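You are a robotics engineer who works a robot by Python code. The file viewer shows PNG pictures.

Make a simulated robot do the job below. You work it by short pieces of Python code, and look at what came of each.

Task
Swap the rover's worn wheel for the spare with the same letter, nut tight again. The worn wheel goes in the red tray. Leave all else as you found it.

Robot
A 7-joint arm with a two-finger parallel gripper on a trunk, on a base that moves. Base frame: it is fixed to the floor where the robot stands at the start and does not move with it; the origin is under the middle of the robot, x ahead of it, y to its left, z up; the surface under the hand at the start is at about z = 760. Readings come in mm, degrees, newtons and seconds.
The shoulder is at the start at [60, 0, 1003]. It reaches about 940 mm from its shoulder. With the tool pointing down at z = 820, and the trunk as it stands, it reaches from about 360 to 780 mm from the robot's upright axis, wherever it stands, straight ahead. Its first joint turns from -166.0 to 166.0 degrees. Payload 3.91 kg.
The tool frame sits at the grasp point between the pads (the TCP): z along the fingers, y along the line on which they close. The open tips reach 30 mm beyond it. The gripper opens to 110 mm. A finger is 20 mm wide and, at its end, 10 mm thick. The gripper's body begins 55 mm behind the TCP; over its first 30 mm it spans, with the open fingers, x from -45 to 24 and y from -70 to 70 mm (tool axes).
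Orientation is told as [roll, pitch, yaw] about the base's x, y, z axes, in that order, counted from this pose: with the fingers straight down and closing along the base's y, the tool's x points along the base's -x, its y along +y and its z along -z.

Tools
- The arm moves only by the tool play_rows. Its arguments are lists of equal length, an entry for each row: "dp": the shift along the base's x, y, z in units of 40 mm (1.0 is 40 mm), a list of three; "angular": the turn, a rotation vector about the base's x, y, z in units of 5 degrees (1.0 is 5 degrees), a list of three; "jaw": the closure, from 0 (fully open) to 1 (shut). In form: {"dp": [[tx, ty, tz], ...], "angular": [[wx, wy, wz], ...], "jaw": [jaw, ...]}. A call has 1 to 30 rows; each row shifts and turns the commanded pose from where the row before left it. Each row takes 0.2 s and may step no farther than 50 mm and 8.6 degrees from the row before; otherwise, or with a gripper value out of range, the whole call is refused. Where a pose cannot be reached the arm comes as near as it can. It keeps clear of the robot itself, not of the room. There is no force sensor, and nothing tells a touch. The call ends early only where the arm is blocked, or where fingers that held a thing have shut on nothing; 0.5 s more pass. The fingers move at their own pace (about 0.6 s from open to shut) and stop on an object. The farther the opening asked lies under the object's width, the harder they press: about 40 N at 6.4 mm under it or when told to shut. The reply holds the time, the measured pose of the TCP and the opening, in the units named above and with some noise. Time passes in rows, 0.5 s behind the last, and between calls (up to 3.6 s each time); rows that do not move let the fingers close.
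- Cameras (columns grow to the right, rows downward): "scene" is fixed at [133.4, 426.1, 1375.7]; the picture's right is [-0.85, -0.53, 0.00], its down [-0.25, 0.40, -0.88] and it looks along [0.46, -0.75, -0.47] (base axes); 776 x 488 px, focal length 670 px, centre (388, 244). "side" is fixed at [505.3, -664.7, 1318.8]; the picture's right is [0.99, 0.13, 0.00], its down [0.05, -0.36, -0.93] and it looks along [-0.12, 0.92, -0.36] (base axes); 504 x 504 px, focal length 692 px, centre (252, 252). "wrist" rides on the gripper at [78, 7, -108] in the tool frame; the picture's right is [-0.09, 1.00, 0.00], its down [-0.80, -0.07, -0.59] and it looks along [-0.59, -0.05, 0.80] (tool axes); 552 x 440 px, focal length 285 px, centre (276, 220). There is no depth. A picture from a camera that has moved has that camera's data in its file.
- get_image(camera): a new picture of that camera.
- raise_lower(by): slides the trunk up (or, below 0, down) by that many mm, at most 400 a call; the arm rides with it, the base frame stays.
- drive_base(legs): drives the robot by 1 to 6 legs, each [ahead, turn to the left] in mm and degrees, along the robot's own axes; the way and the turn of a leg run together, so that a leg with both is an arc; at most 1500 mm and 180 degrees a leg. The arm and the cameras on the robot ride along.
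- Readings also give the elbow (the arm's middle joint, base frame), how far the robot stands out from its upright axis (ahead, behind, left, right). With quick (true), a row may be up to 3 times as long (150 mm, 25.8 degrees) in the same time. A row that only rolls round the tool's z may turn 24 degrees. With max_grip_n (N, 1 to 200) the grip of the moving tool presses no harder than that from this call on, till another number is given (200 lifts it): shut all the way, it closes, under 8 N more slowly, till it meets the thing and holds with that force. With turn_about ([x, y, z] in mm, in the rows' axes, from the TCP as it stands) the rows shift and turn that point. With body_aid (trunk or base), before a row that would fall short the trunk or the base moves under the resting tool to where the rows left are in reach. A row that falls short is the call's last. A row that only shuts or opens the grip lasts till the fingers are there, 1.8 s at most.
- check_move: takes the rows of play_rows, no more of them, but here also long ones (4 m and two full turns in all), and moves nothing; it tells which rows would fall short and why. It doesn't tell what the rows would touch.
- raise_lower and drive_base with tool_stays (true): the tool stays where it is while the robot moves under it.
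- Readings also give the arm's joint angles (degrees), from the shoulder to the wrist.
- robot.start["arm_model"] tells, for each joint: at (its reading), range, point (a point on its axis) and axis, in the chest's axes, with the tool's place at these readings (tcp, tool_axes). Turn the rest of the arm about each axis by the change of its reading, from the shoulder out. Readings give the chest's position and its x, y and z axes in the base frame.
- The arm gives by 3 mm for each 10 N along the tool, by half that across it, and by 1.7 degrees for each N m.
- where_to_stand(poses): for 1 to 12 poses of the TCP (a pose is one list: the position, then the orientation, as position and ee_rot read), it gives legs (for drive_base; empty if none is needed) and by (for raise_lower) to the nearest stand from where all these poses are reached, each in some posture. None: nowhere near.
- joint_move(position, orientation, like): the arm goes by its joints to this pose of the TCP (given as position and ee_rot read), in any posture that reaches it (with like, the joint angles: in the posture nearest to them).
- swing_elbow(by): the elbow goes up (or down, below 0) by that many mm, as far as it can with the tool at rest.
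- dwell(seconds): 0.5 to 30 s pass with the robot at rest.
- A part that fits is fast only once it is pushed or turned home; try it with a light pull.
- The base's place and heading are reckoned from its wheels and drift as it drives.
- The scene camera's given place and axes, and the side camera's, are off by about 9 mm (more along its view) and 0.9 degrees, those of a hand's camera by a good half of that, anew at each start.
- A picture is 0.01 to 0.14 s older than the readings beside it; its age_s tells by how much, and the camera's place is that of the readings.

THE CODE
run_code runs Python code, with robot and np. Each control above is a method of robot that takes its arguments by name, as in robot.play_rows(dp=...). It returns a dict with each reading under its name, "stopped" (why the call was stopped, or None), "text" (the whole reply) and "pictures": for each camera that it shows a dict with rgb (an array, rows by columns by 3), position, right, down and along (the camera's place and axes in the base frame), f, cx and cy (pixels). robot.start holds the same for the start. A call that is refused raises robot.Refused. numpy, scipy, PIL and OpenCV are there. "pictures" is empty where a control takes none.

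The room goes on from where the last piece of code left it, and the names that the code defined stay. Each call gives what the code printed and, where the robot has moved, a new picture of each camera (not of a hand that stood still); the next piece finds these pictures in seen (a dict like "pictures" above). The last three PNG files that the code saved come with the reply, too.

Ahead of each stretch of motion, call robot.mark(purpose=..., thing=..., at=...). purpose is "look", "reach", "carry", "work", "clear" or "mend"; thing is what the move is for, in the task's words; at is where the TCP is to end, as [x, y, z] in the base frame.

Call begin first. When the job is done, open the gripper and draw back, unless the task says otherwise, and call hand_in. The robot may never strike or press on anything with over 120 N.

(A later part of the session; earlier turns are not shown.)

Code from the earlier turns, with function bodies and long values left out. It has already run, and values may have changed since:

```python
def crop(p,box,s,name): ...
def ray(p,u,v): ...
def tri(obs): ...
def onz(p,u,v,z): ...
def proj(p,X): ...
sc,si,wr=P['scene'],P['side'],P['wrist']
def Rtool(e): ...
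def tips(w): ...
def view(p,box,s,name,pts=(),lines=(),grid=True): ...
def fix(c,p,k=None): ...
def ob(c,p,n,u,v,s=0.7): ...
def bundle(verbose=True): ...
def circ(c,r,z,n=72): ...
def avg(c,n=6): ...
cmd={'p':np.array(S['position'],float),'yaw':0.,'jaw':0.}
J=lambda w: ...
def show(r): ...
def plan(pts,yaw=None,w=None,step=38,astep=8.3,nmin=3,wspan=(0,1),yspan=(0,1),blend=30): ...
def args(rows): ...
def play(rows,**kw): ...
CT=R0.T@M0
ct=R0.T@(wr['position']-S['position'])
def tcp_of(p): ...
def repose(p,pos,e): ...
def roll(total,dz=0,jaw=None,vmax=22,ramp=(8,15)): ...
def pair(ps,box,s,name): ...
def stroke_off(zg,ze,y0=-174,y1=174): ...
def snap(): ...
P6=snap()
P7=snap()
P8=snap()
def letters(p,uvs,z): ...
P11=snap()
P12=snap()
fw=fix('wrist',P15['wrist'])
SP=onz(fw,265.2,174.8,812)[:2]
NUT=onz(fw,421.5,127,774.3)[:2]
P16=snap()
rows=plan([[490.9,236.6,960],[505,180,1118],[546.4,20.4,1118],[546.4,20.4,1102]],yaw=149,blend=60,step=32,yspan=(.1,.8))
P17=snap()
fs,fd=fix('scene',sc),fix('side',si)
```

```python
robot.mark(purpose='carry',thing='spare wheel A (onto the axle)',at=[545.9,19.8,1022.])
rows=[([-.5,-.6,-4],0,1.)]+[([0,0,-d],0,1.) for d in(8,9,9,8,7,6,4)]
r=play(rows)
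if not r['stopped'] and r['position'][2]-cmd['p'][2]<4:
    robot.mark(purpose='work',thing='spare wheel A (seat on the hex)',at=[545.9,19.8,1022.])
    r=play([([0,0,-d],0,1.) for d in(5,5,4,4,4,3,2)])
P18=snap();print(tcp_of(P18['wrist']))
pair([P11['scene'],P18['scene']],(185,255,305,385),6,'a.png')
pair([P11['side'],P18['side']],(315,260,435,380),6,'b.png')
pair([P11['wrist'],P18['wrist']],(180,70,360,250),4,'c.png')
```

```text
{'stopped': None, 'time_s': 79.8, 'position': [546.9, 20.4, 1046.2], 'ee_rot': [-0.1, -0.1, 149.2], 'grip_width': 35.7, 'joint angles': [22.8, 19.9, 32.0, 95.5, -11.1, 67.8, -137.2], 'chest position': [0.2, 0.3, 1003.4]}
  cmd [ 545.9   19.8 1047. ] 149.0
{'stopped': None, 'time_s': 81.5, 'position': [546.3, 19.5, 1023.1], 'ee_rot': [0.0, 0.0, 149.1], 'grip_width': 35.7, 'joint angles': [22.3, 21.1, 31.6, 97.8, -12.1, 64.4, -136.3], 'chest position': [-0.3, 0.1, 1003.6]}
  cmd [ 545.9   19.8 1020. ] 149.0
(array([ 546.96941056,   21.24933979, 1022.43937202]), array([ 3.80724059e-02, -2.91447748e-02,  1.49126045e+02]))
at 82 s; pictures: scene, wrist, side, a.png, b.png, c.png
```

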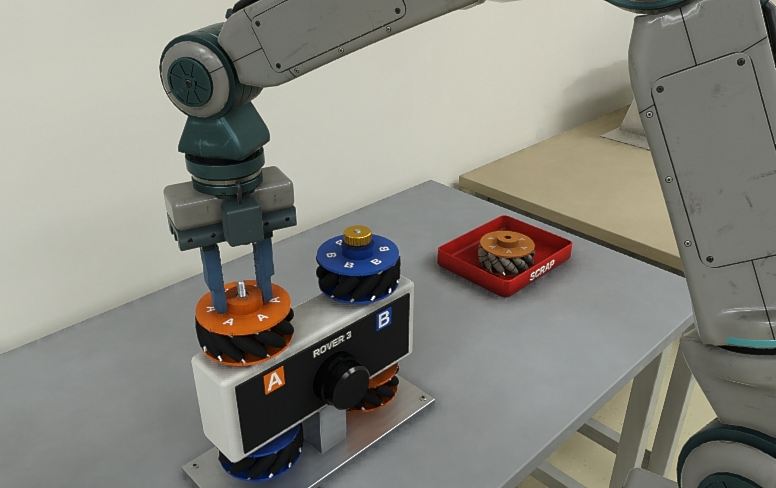

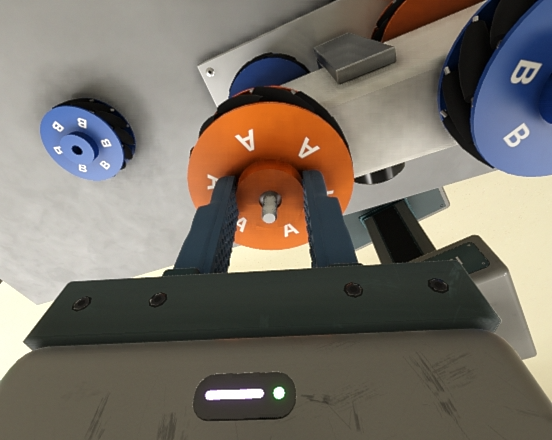

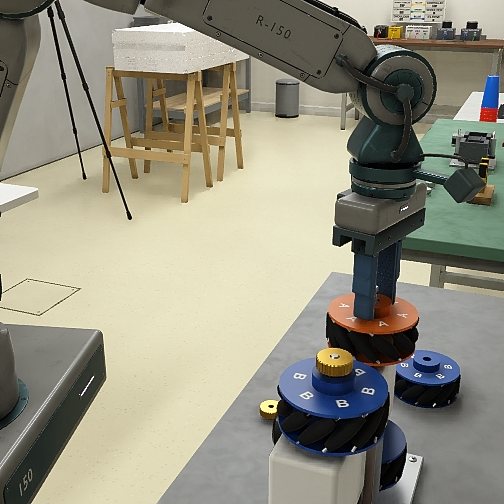

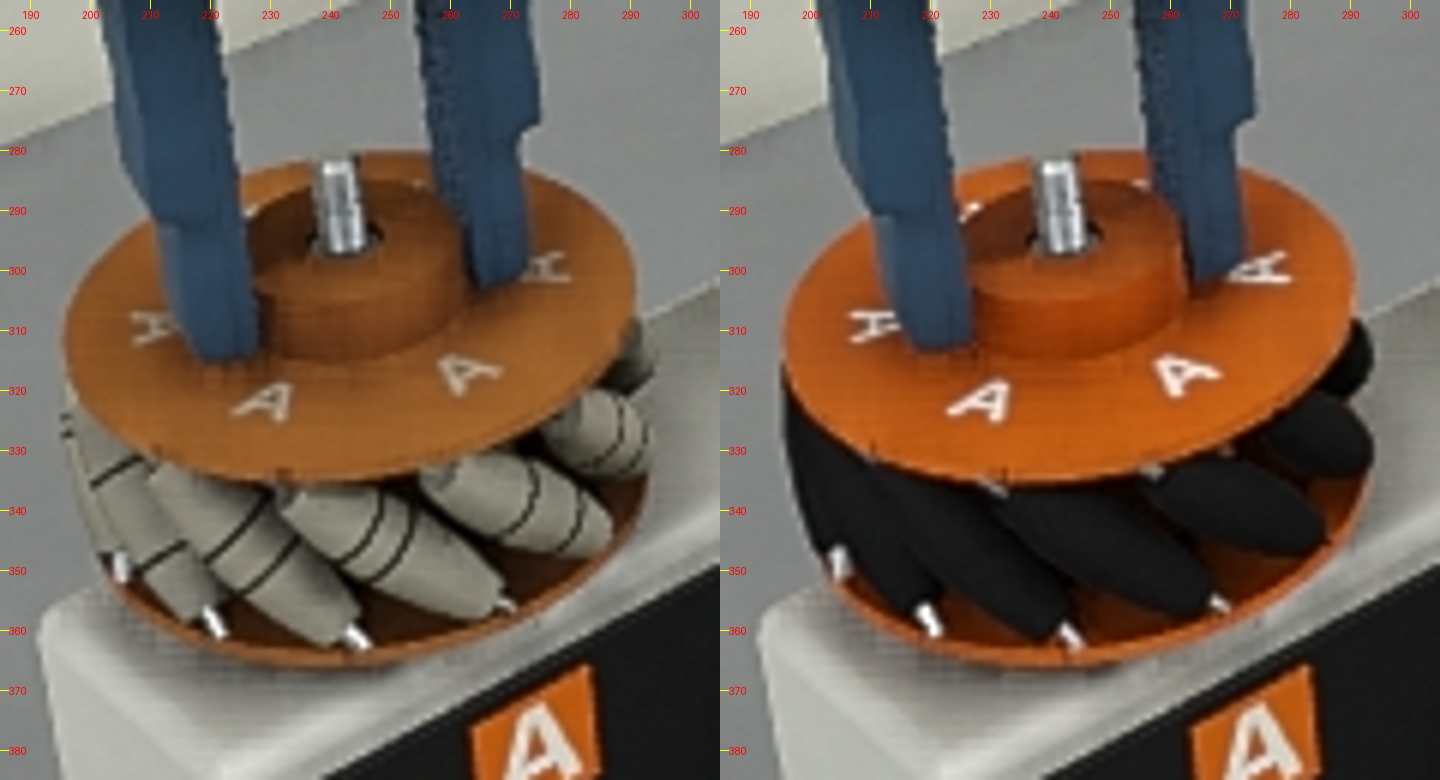

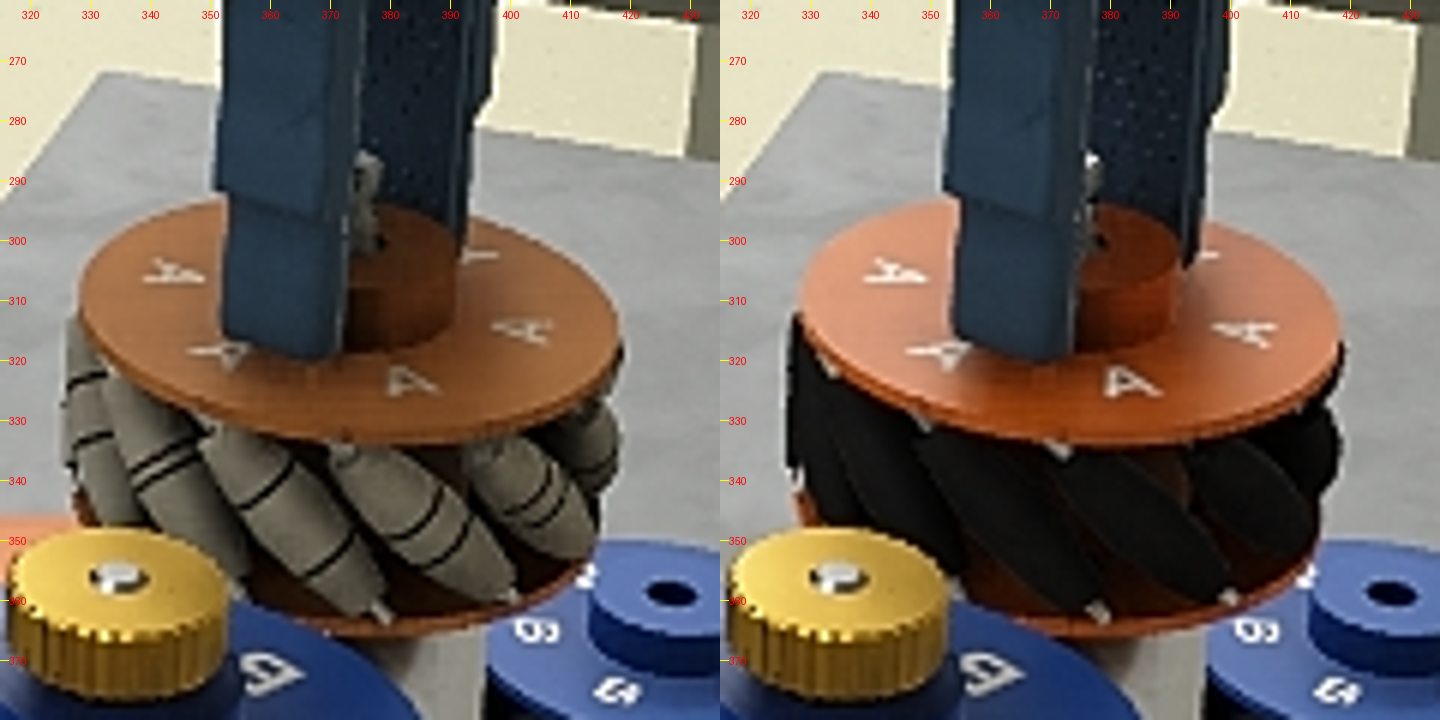

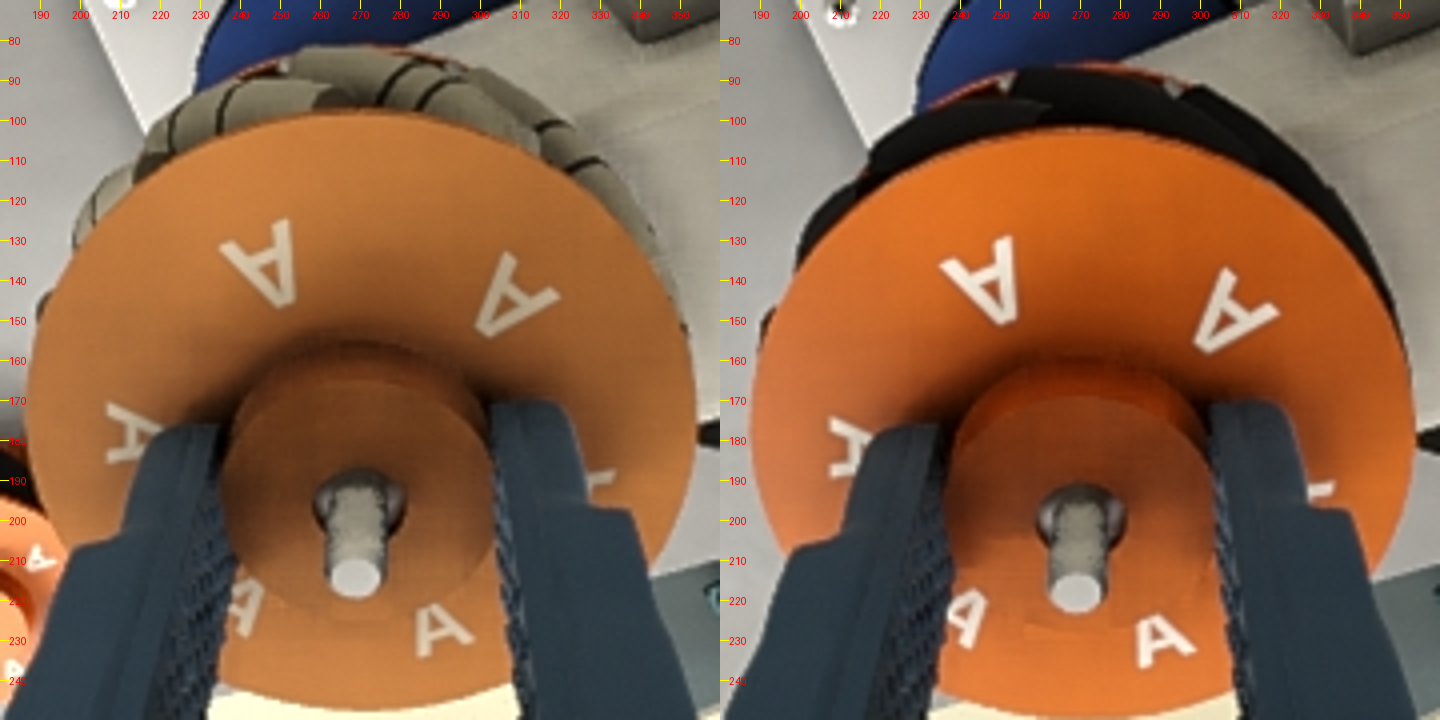

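```python
robot.mark(purpose='clear',thing='spare wheel A',at=[545.9,19.8,1075.])
r=play([([0,0,0],0,J(54))])
cmd['p']=(cmd['p']+np.array(r['position']))/2
robot.mark(purpose='reach',thing='nut',at=[float(NUT[0]),float(NUT[1]),792.])
rows=plan([[cmd['p'][0],cmd['p'][1],1090],[NUT[0],NUT[1],1070],[NUT[0],NUT[1],812]],yaw=178,w=50,blend=45,step=36,yspan=(.12,.55),wspan=(.3,.6))
r=play(rows)
P19=snap();print(tcp_of(P19['wrist']))
fw=fix('wrist',P19['wrist'])
view(fw,(200,130,340,230),8,'b.png',[proj(fw,[*NUT,774.3])],lines=[proj(fw,circ(NUT,16,774.3))])
```

```text
{'stopped': None, 'time_s': 82.1, 'position': [547.4, 20.9, 1021.0], 'ee_rot': [0.1, 0.0, 149.0], 'grip_width': 53.6, 'joint angles': [22.3, 21.1, 31.6, 98.1, -12.2, 64.2, -136.2], 'chest position': [-0.4, 0.1, 1003.4]}
  cmd [ 545.9   19.8 1020. ] 149.0
{'stopped': None, 'time_s': 85.7, 'position': [428.3, 150.1, 810.8], 'ee_rot': [0.0, -0.2, 178.1], 'grip_width': 51.0, 'joint angles': [1.9, 31.9, 28.0, 126.3, -31.0, 28.6, -127.8], 'chest position': [-0.0, 0.3, 1003.4]}
  cmd [425.9 150.2 812. ] 178.0
(array([430.99352765, 150.09918178, 809.71017164]), array([-2.47295864e-02, -1.46704716e-01,  1.78119365e+02]))
at 86 s; pictures: scene, wrist, side, b.png
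```

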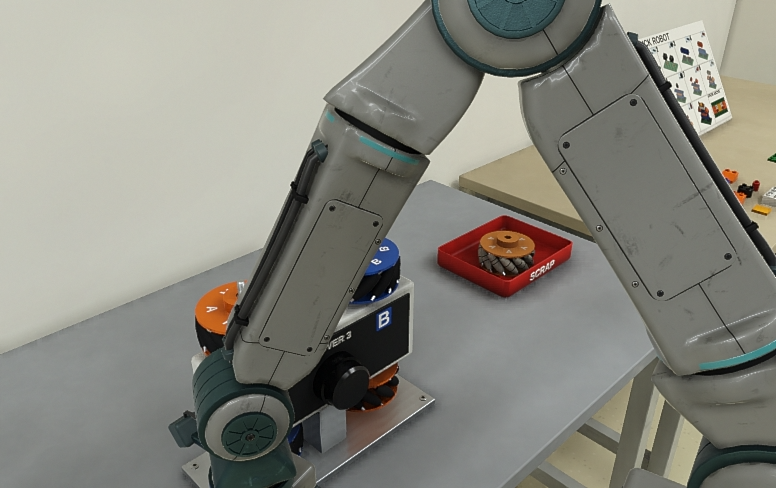

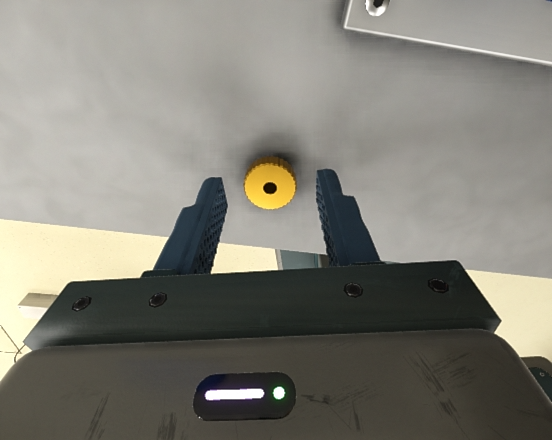

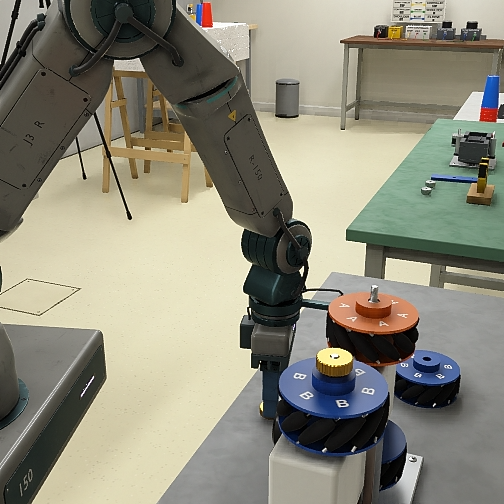

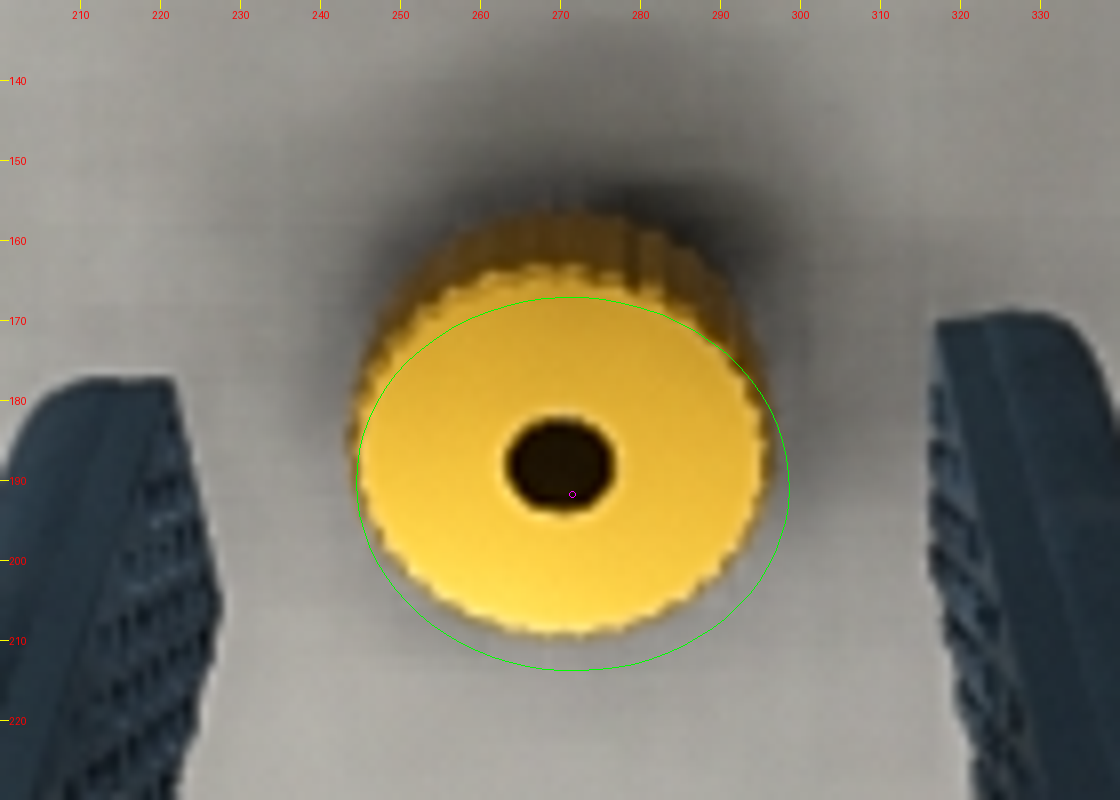

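```python
TC=fix('wrist',dict(wr,position=ct,right=CT[:,0],down=CT[:,1],along=CT[:,2]))
print('ref',onz(TC,269.8,201.4,16.5))
o=onz(TC,270,188.2,36.5);print(o)
d=Rtool([0,0,178])@[o[0],o[1],0];print(d)
cmd['p']=np.array([NUT[0]-d[0],NUT[1]-d[1],810.7])
robot.mark(purpose='reach',thing='nut',at=[float(NUT[0]),float(NUT[1]),792.])
r=play(plan([[NUT[0],NUT[1],792]],w=46,step=8)+[([0,0,0],0,J(46)),([0,0,0],0,1.)])
P20=snap();print(tcp_of(P20['wrist']))
pair([P8['wrist'],P20['wrist']],(235,140,305,235),10,'c.png')
```

```text
ref [ 0.5 -0.  16.5]
[-3.1 -0.7 36.5]
[-3.07368192  0.80776202  0.        ]
{'stopped': None, 'time_s': 87.6, 'position': [424.4, 150.9, 791.6], 'ee_rot': [0.0, -0.2, 178.2], 'grip_width': 30.5, 'joint angles': [-0.8, 34.1, 25.4, 126.9, -33.5, 25.7, -125.1], 'chest position': [-0.0, 0.3, 1003.4]}
  cmd [425.9 150.2 792. ] 178.0
(array([423.74770918, 151.6339419 , 791.14430988]), array([ 3.72596517e-02, -1.08775200e-01,  1.78226625e+02]))
at 88 s; pictures: scene, wrist, side, c.png
```

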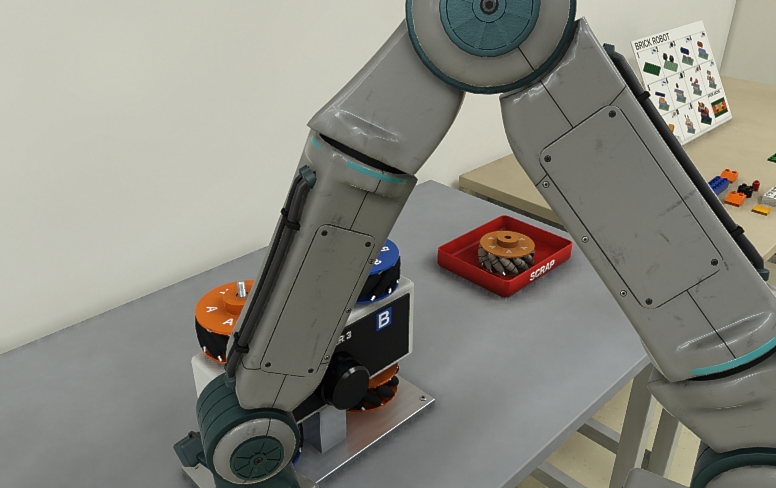

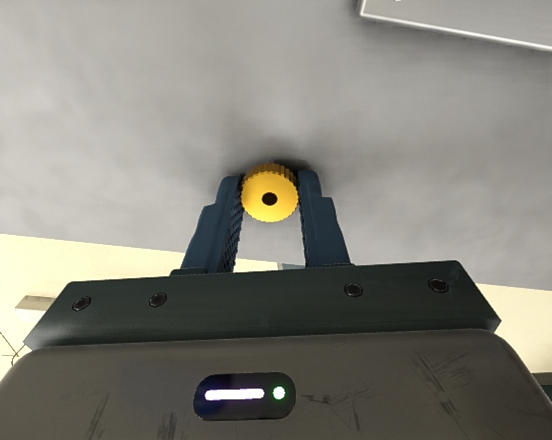

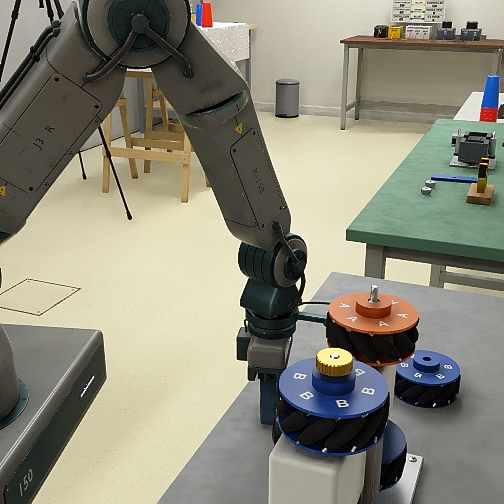

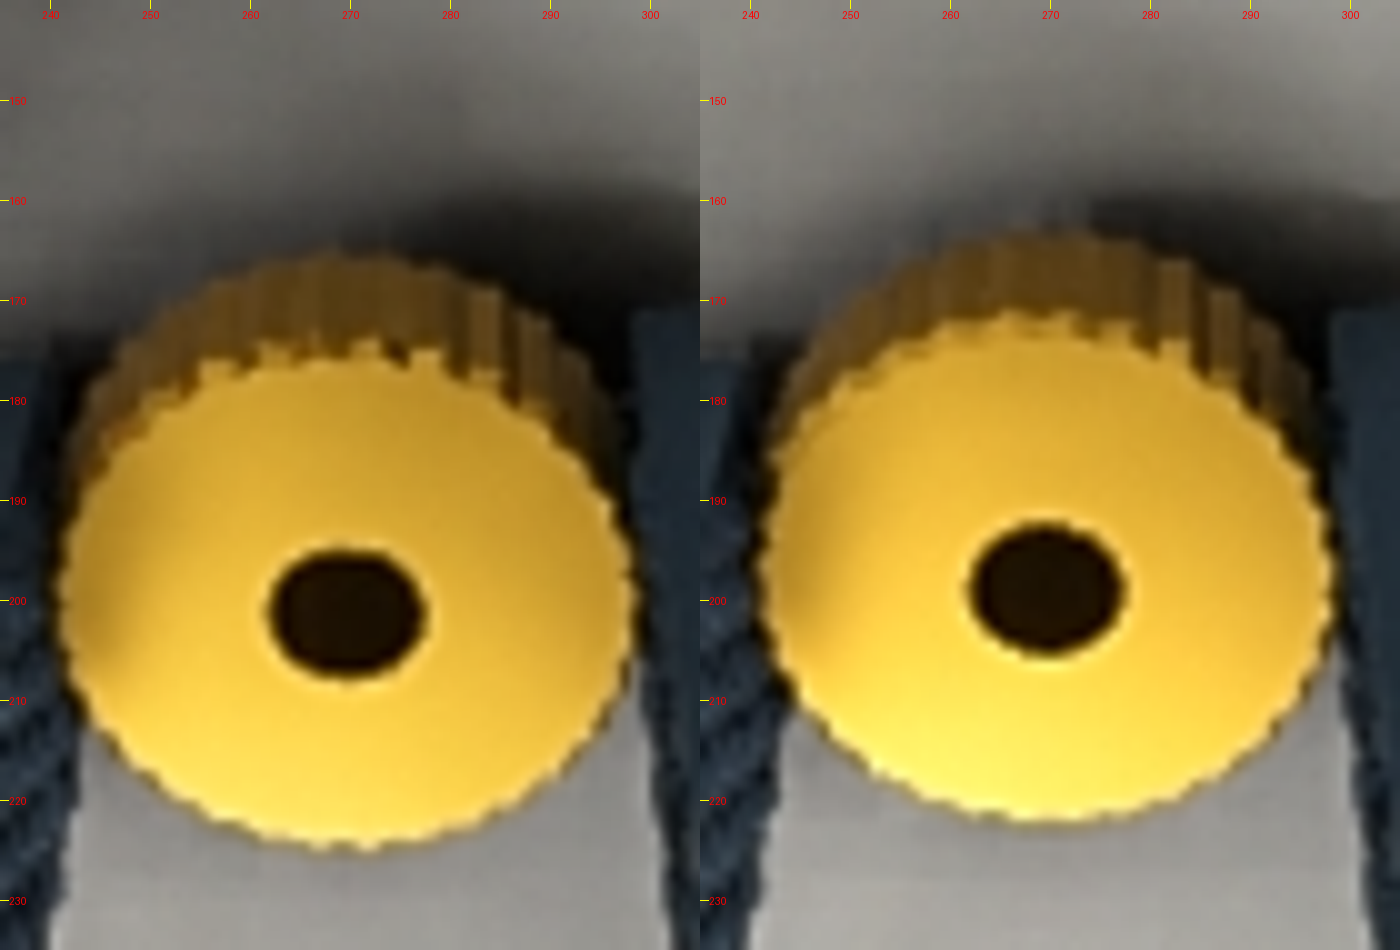

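```python
cmd['p']=np.array([424.8,150.9,791.6])
robot.mark(purpose='carry',thing='nut (onto the stud)',at=[545.,21.3,1040.])
rows=plan([[424.8,150.9,1075],[545,21.3,1095],[545,21.3,1057]],yaw=174,blend=45,step=34,yspan=(.4,.9))
r=play(rows)
P21=snap();print(tcp_of(P21['wrist']))
pair([P7['scene'],P21['scene']],(212,245,270,310),12,'a.png')
pair([P7['side'],P21['side']],(345,250,403,315),12,'b.png')
pair([P7['wrist'],P21['wrist']],(185,70,355,240),4,'c.png')
```

```text
{'stopped': None, 'time_s': 91.4, 'position': [543.2, 22.1, 1057.3], 'ee_rot': [0.3, -0.1, 174.2], 'grip_width': 30.5, 'joint angles': [25.7, 19.5, 36.1, 95.1, -12.3, 69.6, -161.0], 'chest position': [-0.0, 0.3, 1003.4]}
  cmd [ 545.    21.3 1057. ] 174.0
(array([ 542.61441186,   23.21671807, 1057.65255716]), array([ 2.99320493e-01, -6.12755414e-02,  1.74236314e+02]))
at 91 s; pictures: scene, wrist, side, a.png, b.png, c.png
```

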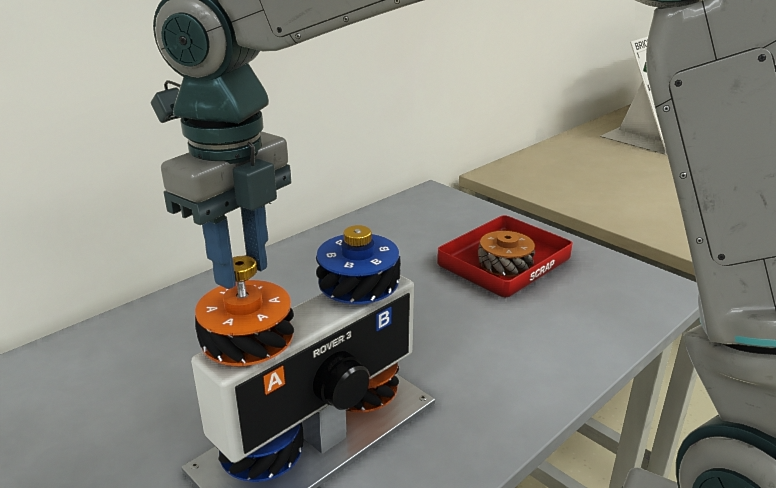

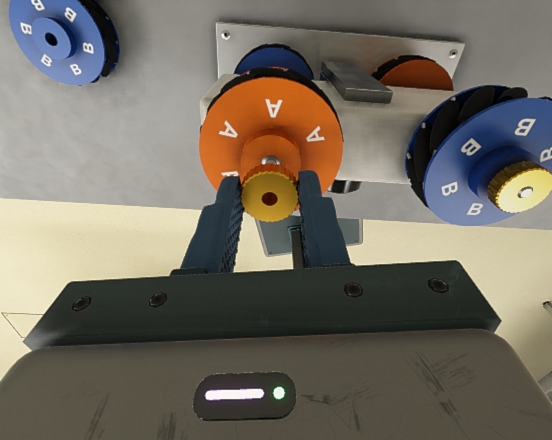

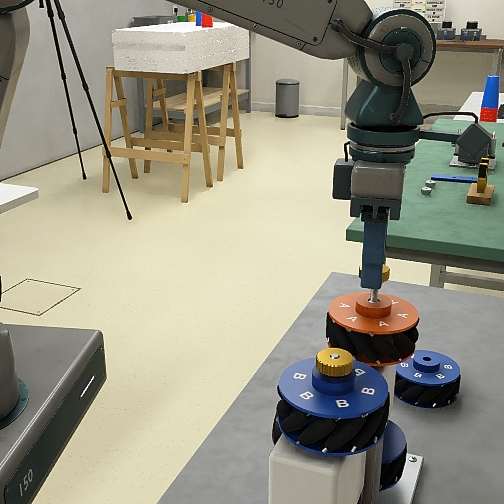

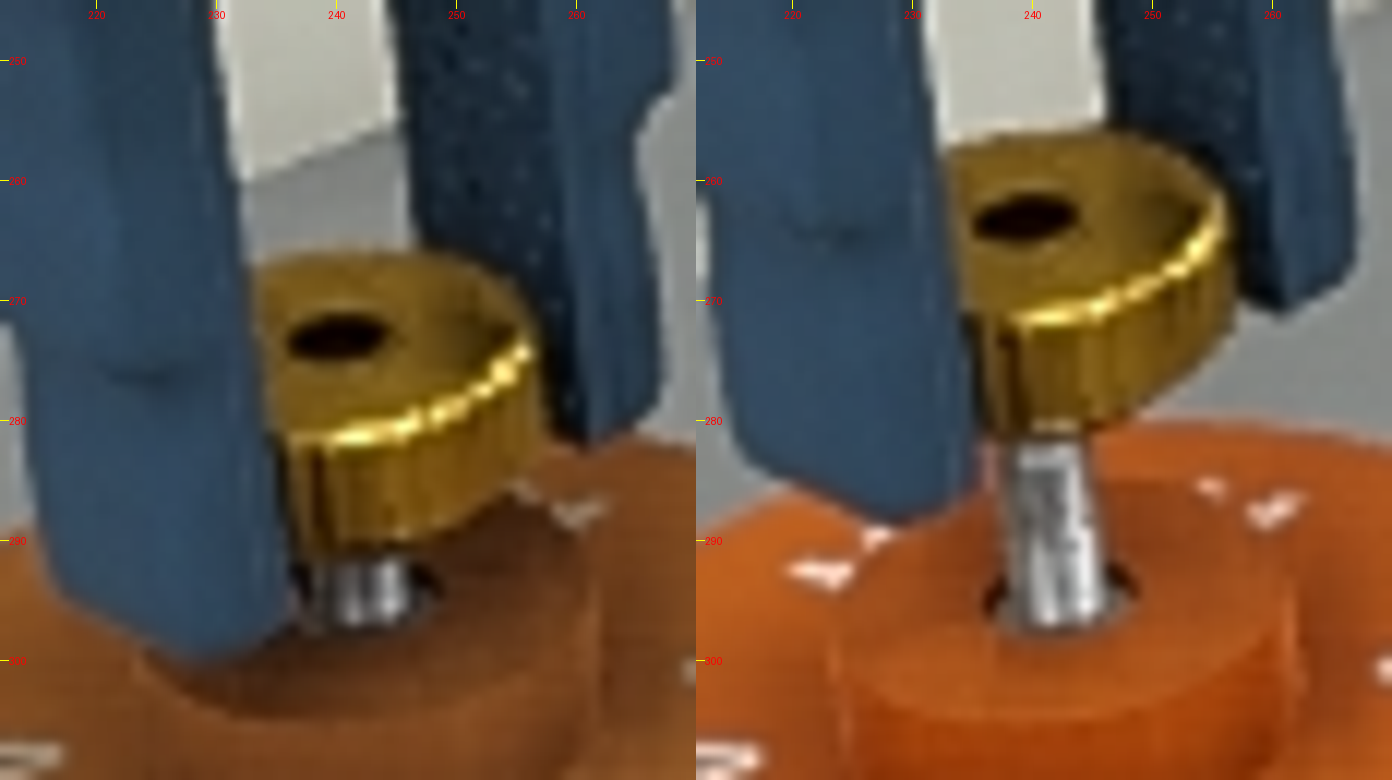

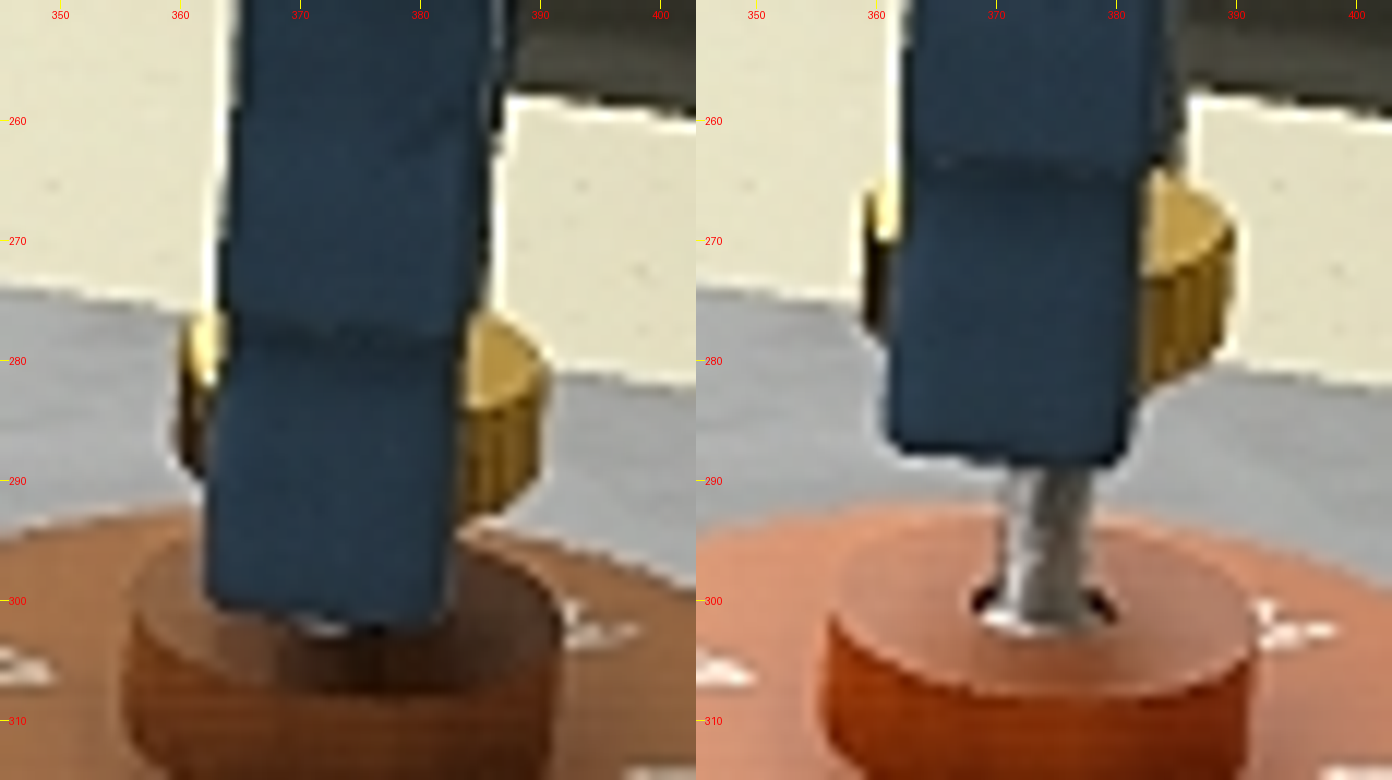

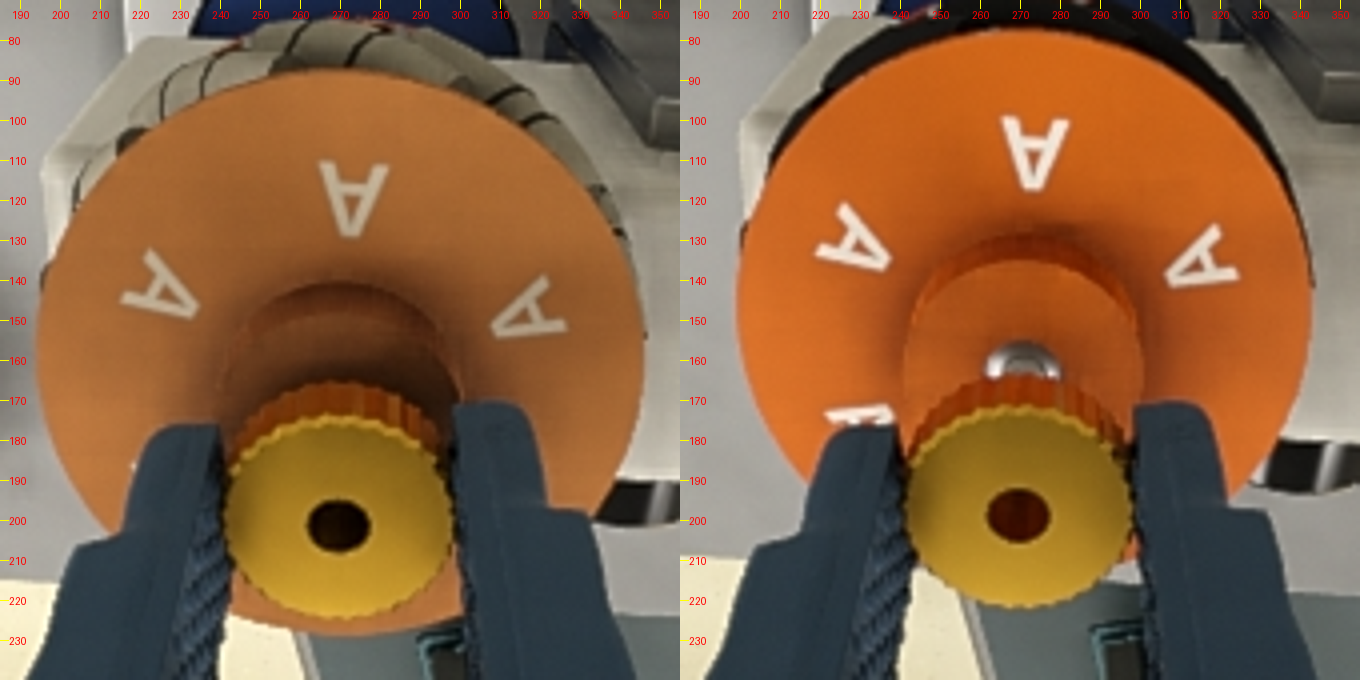

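```python
print('on stud',tri([(fs,240.2,273.0),(fd,375.3,278.7)]))
print('now',tri([(fs,239.5,263.1),(fd,374.4,267.7)]))
print('tight',tri([(fs,240.7,281.9),(fd,374.5,287.1)]))
print('hub in tool',onz(TC,270.8,163.3,54),'nut',onz(TC,269.8,199,17.3))
```

```text
on stud (array([ 545.8,   20.7, 1028.6]), [0.1, 0.1])
now (array([ 544.2,   21.5, 1040.8]), [0.0, 0.0])
tight (array([ 545.7,   21.5, 1018.6]), [0.0, 0.0])
hub in tool [ 4.6  0.2 54. ] nut [ 1.5  0.  17.3]
at 91 s; pictures: none, as the robot has not moved
```

```python
cmd['p']=np.array([543.1,21.6,1057.4])
robot.mark(purpose='carry',thing='nut (onto the stud)',at=[544.6,21.3,1040.])
r=play([([1.5,-.3,-1.5],0,1.)]+[([0,0,-d],0,1.) for d in(2.5,3.5,4,4,3,1)])
P22=snap();print(tcp_of(P22['wrist']))
pair([P6['scene'],P22['scene']],(212,250,270,315),12,'a.png')
pair([P6['side'],P22['side']],(345,255,403,320),12,'b.png')
pair([P6['wrist'],P22['wrist']],(235,140,305,235),10,'c.png')
```

```text
{'stopped': None, 'time_s': 92.8, 'position': [544.0, 21.4, 1040.7], 'ee_rot': [0.2, -0.1, 174.1], 'grip_width': 30.5, 'joint angles': [25.3, 20.6, 35.7, 96.5, -13.1, 67.3, -160.3], 'chest position': [-0.3, 0.2, 1003.5]}
  cmd [ 544.6   21.3 1037.9] 174.0
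(array([ 545.62698465,   21.81401514, 1039.96558102]), array([ 2.88170508e-01, -7.34970812e-02,  1.74103923e+02]))
at 93 s; pictures: scene, wrist, side, a.png, b.png, c.png
```

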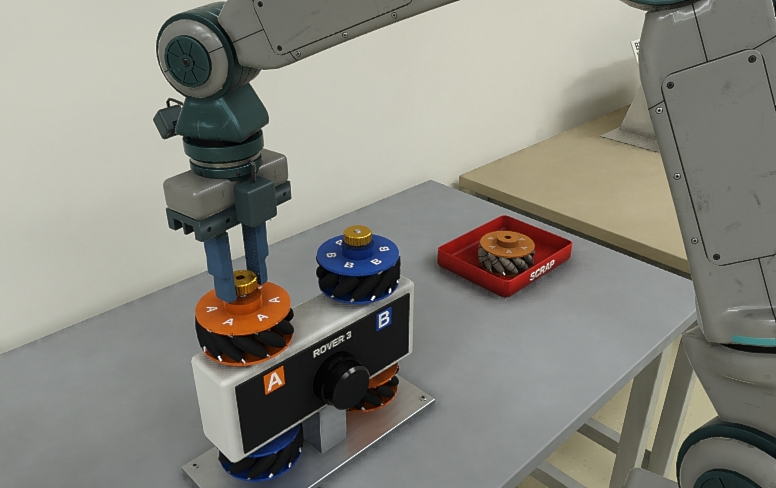

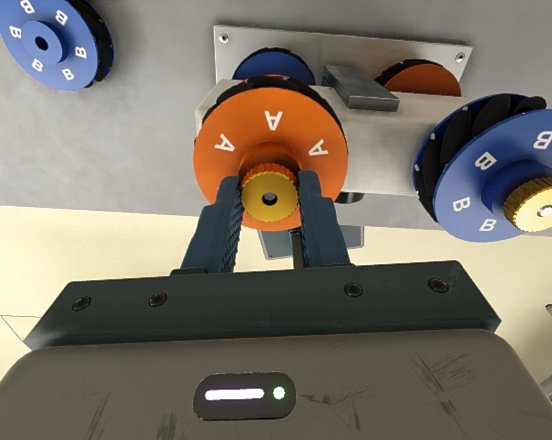

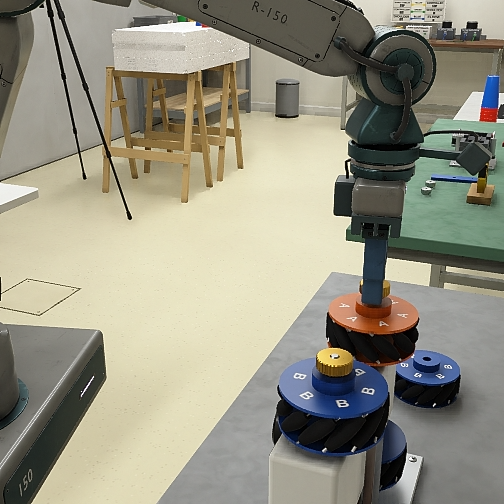

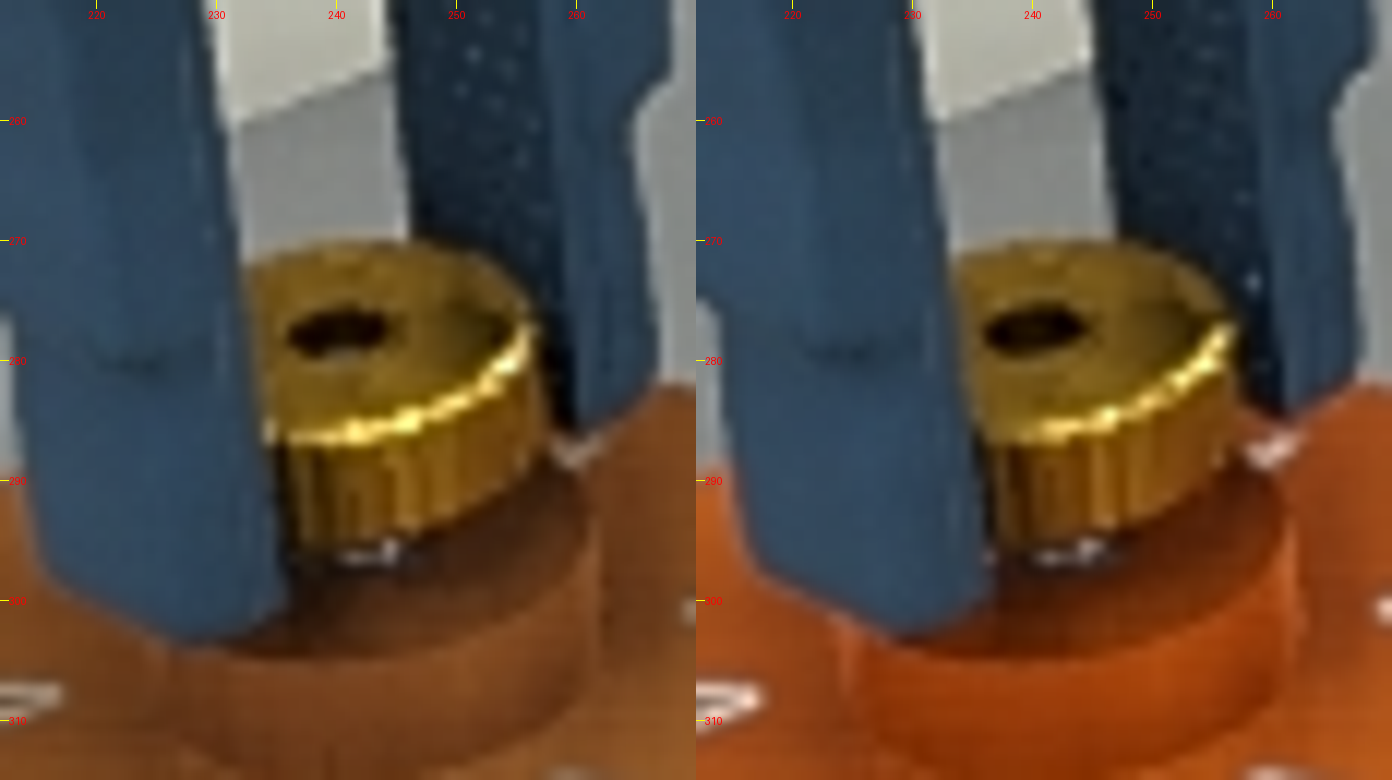

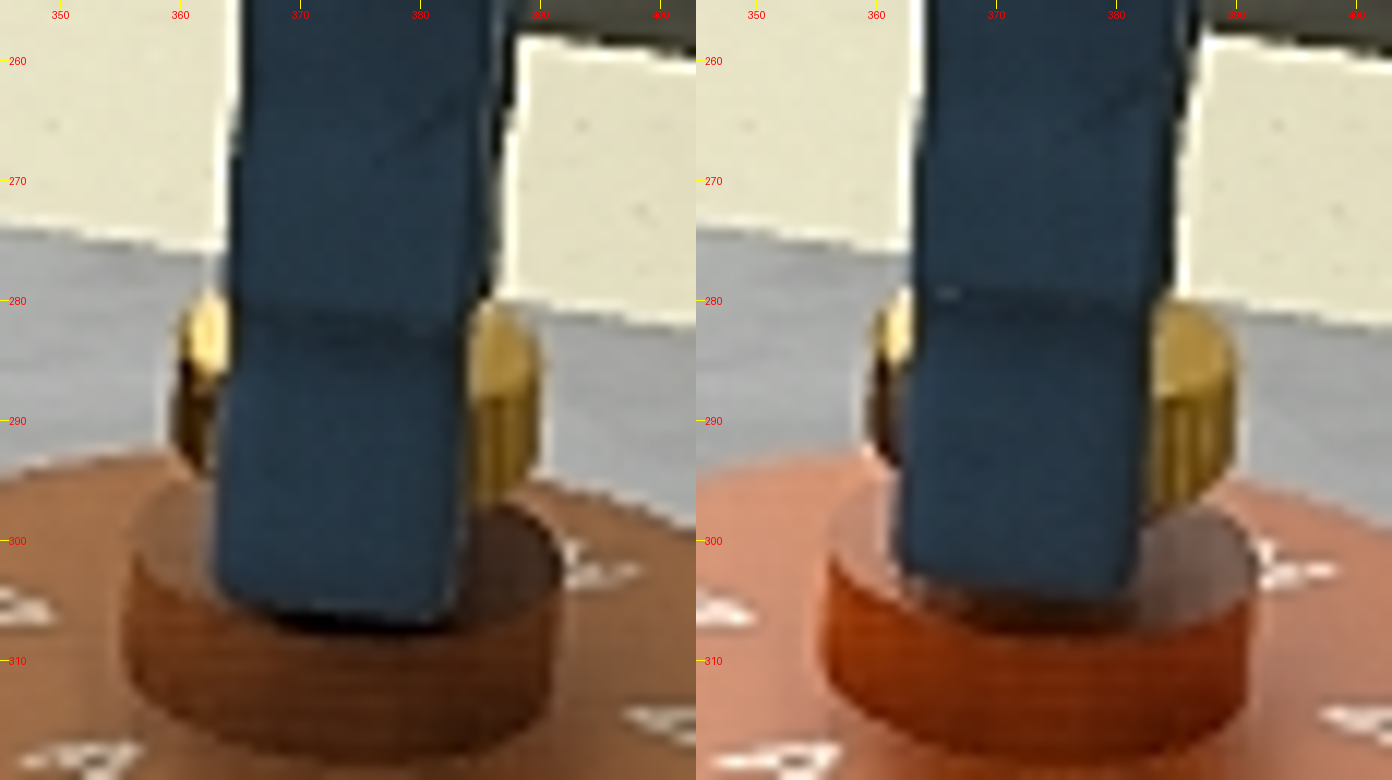

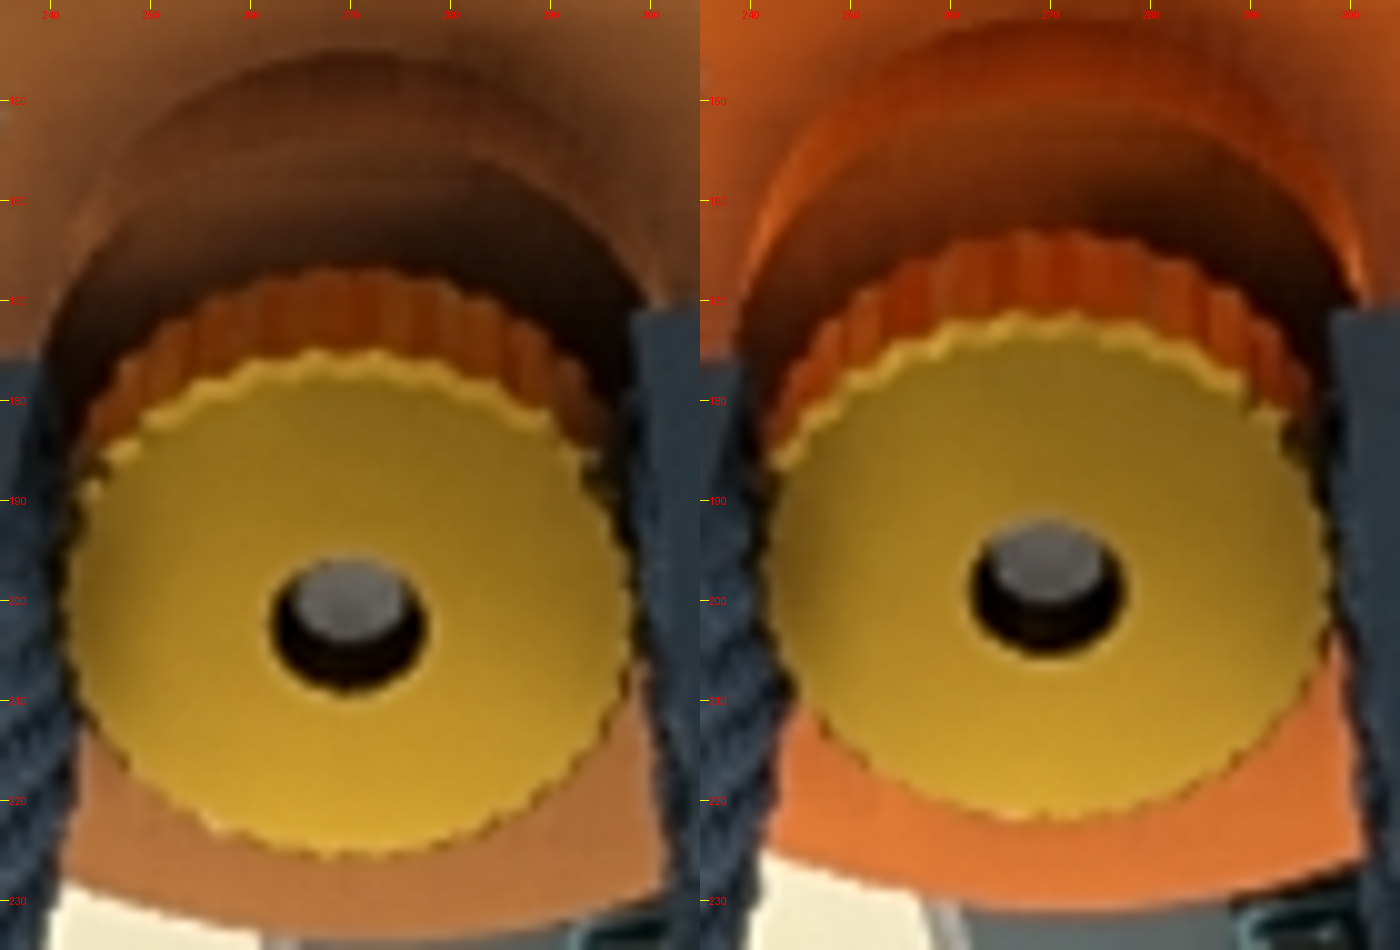

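```python
robot.mark(purpose='work',thing='nut (screw on)',at=[545.6,21.3,1038.])
rows=[];y=cmd['yaw'];off=np.array([1.0,0,0])
for dp,a,j in roll(-348,-1.2,vmax=21,ramp=(6,10,16)):
    rows.append((np.array(dp)+Rtool([0,0,y])@off-Rtool([0,0,y+a])@off,a,j));y+=a
try:
    r=play(rows)
    P23=snap();print(tcp_of(P23['wrist']))
    pair([P22['scene'],P23['scene']],(212,250,270,315),12,'a.png')
    pair([P22['wrist'],P23['wrist']],(235,140,305,235),10,'c.png')
except robot.Refused as e: print(e)
```

```text
{'stopped': None, 'time_s': 97.3, 'position': [544.9, 22.1, 1039.2], 'ee_rot': [0.1, 0.1, -173.7], 'grip_width': 30.5, 'joint angles': [-21.2, 18.9, -23.6, 96.7, 8.0, 66.2, 169.3], 'chest position': [-0.6, 0.2, 1003.4]}
  cmd [ 544.6   21.1 1036.7] -174.0
(array([ 545.09204837,   21.02170068, 1039.04761504]), array([ 2.07208278e-01,  2.13009521e-02, -1.73752692e+02]))
at 97 s; pictures: scene, wrist, side, a.png, c.png
```

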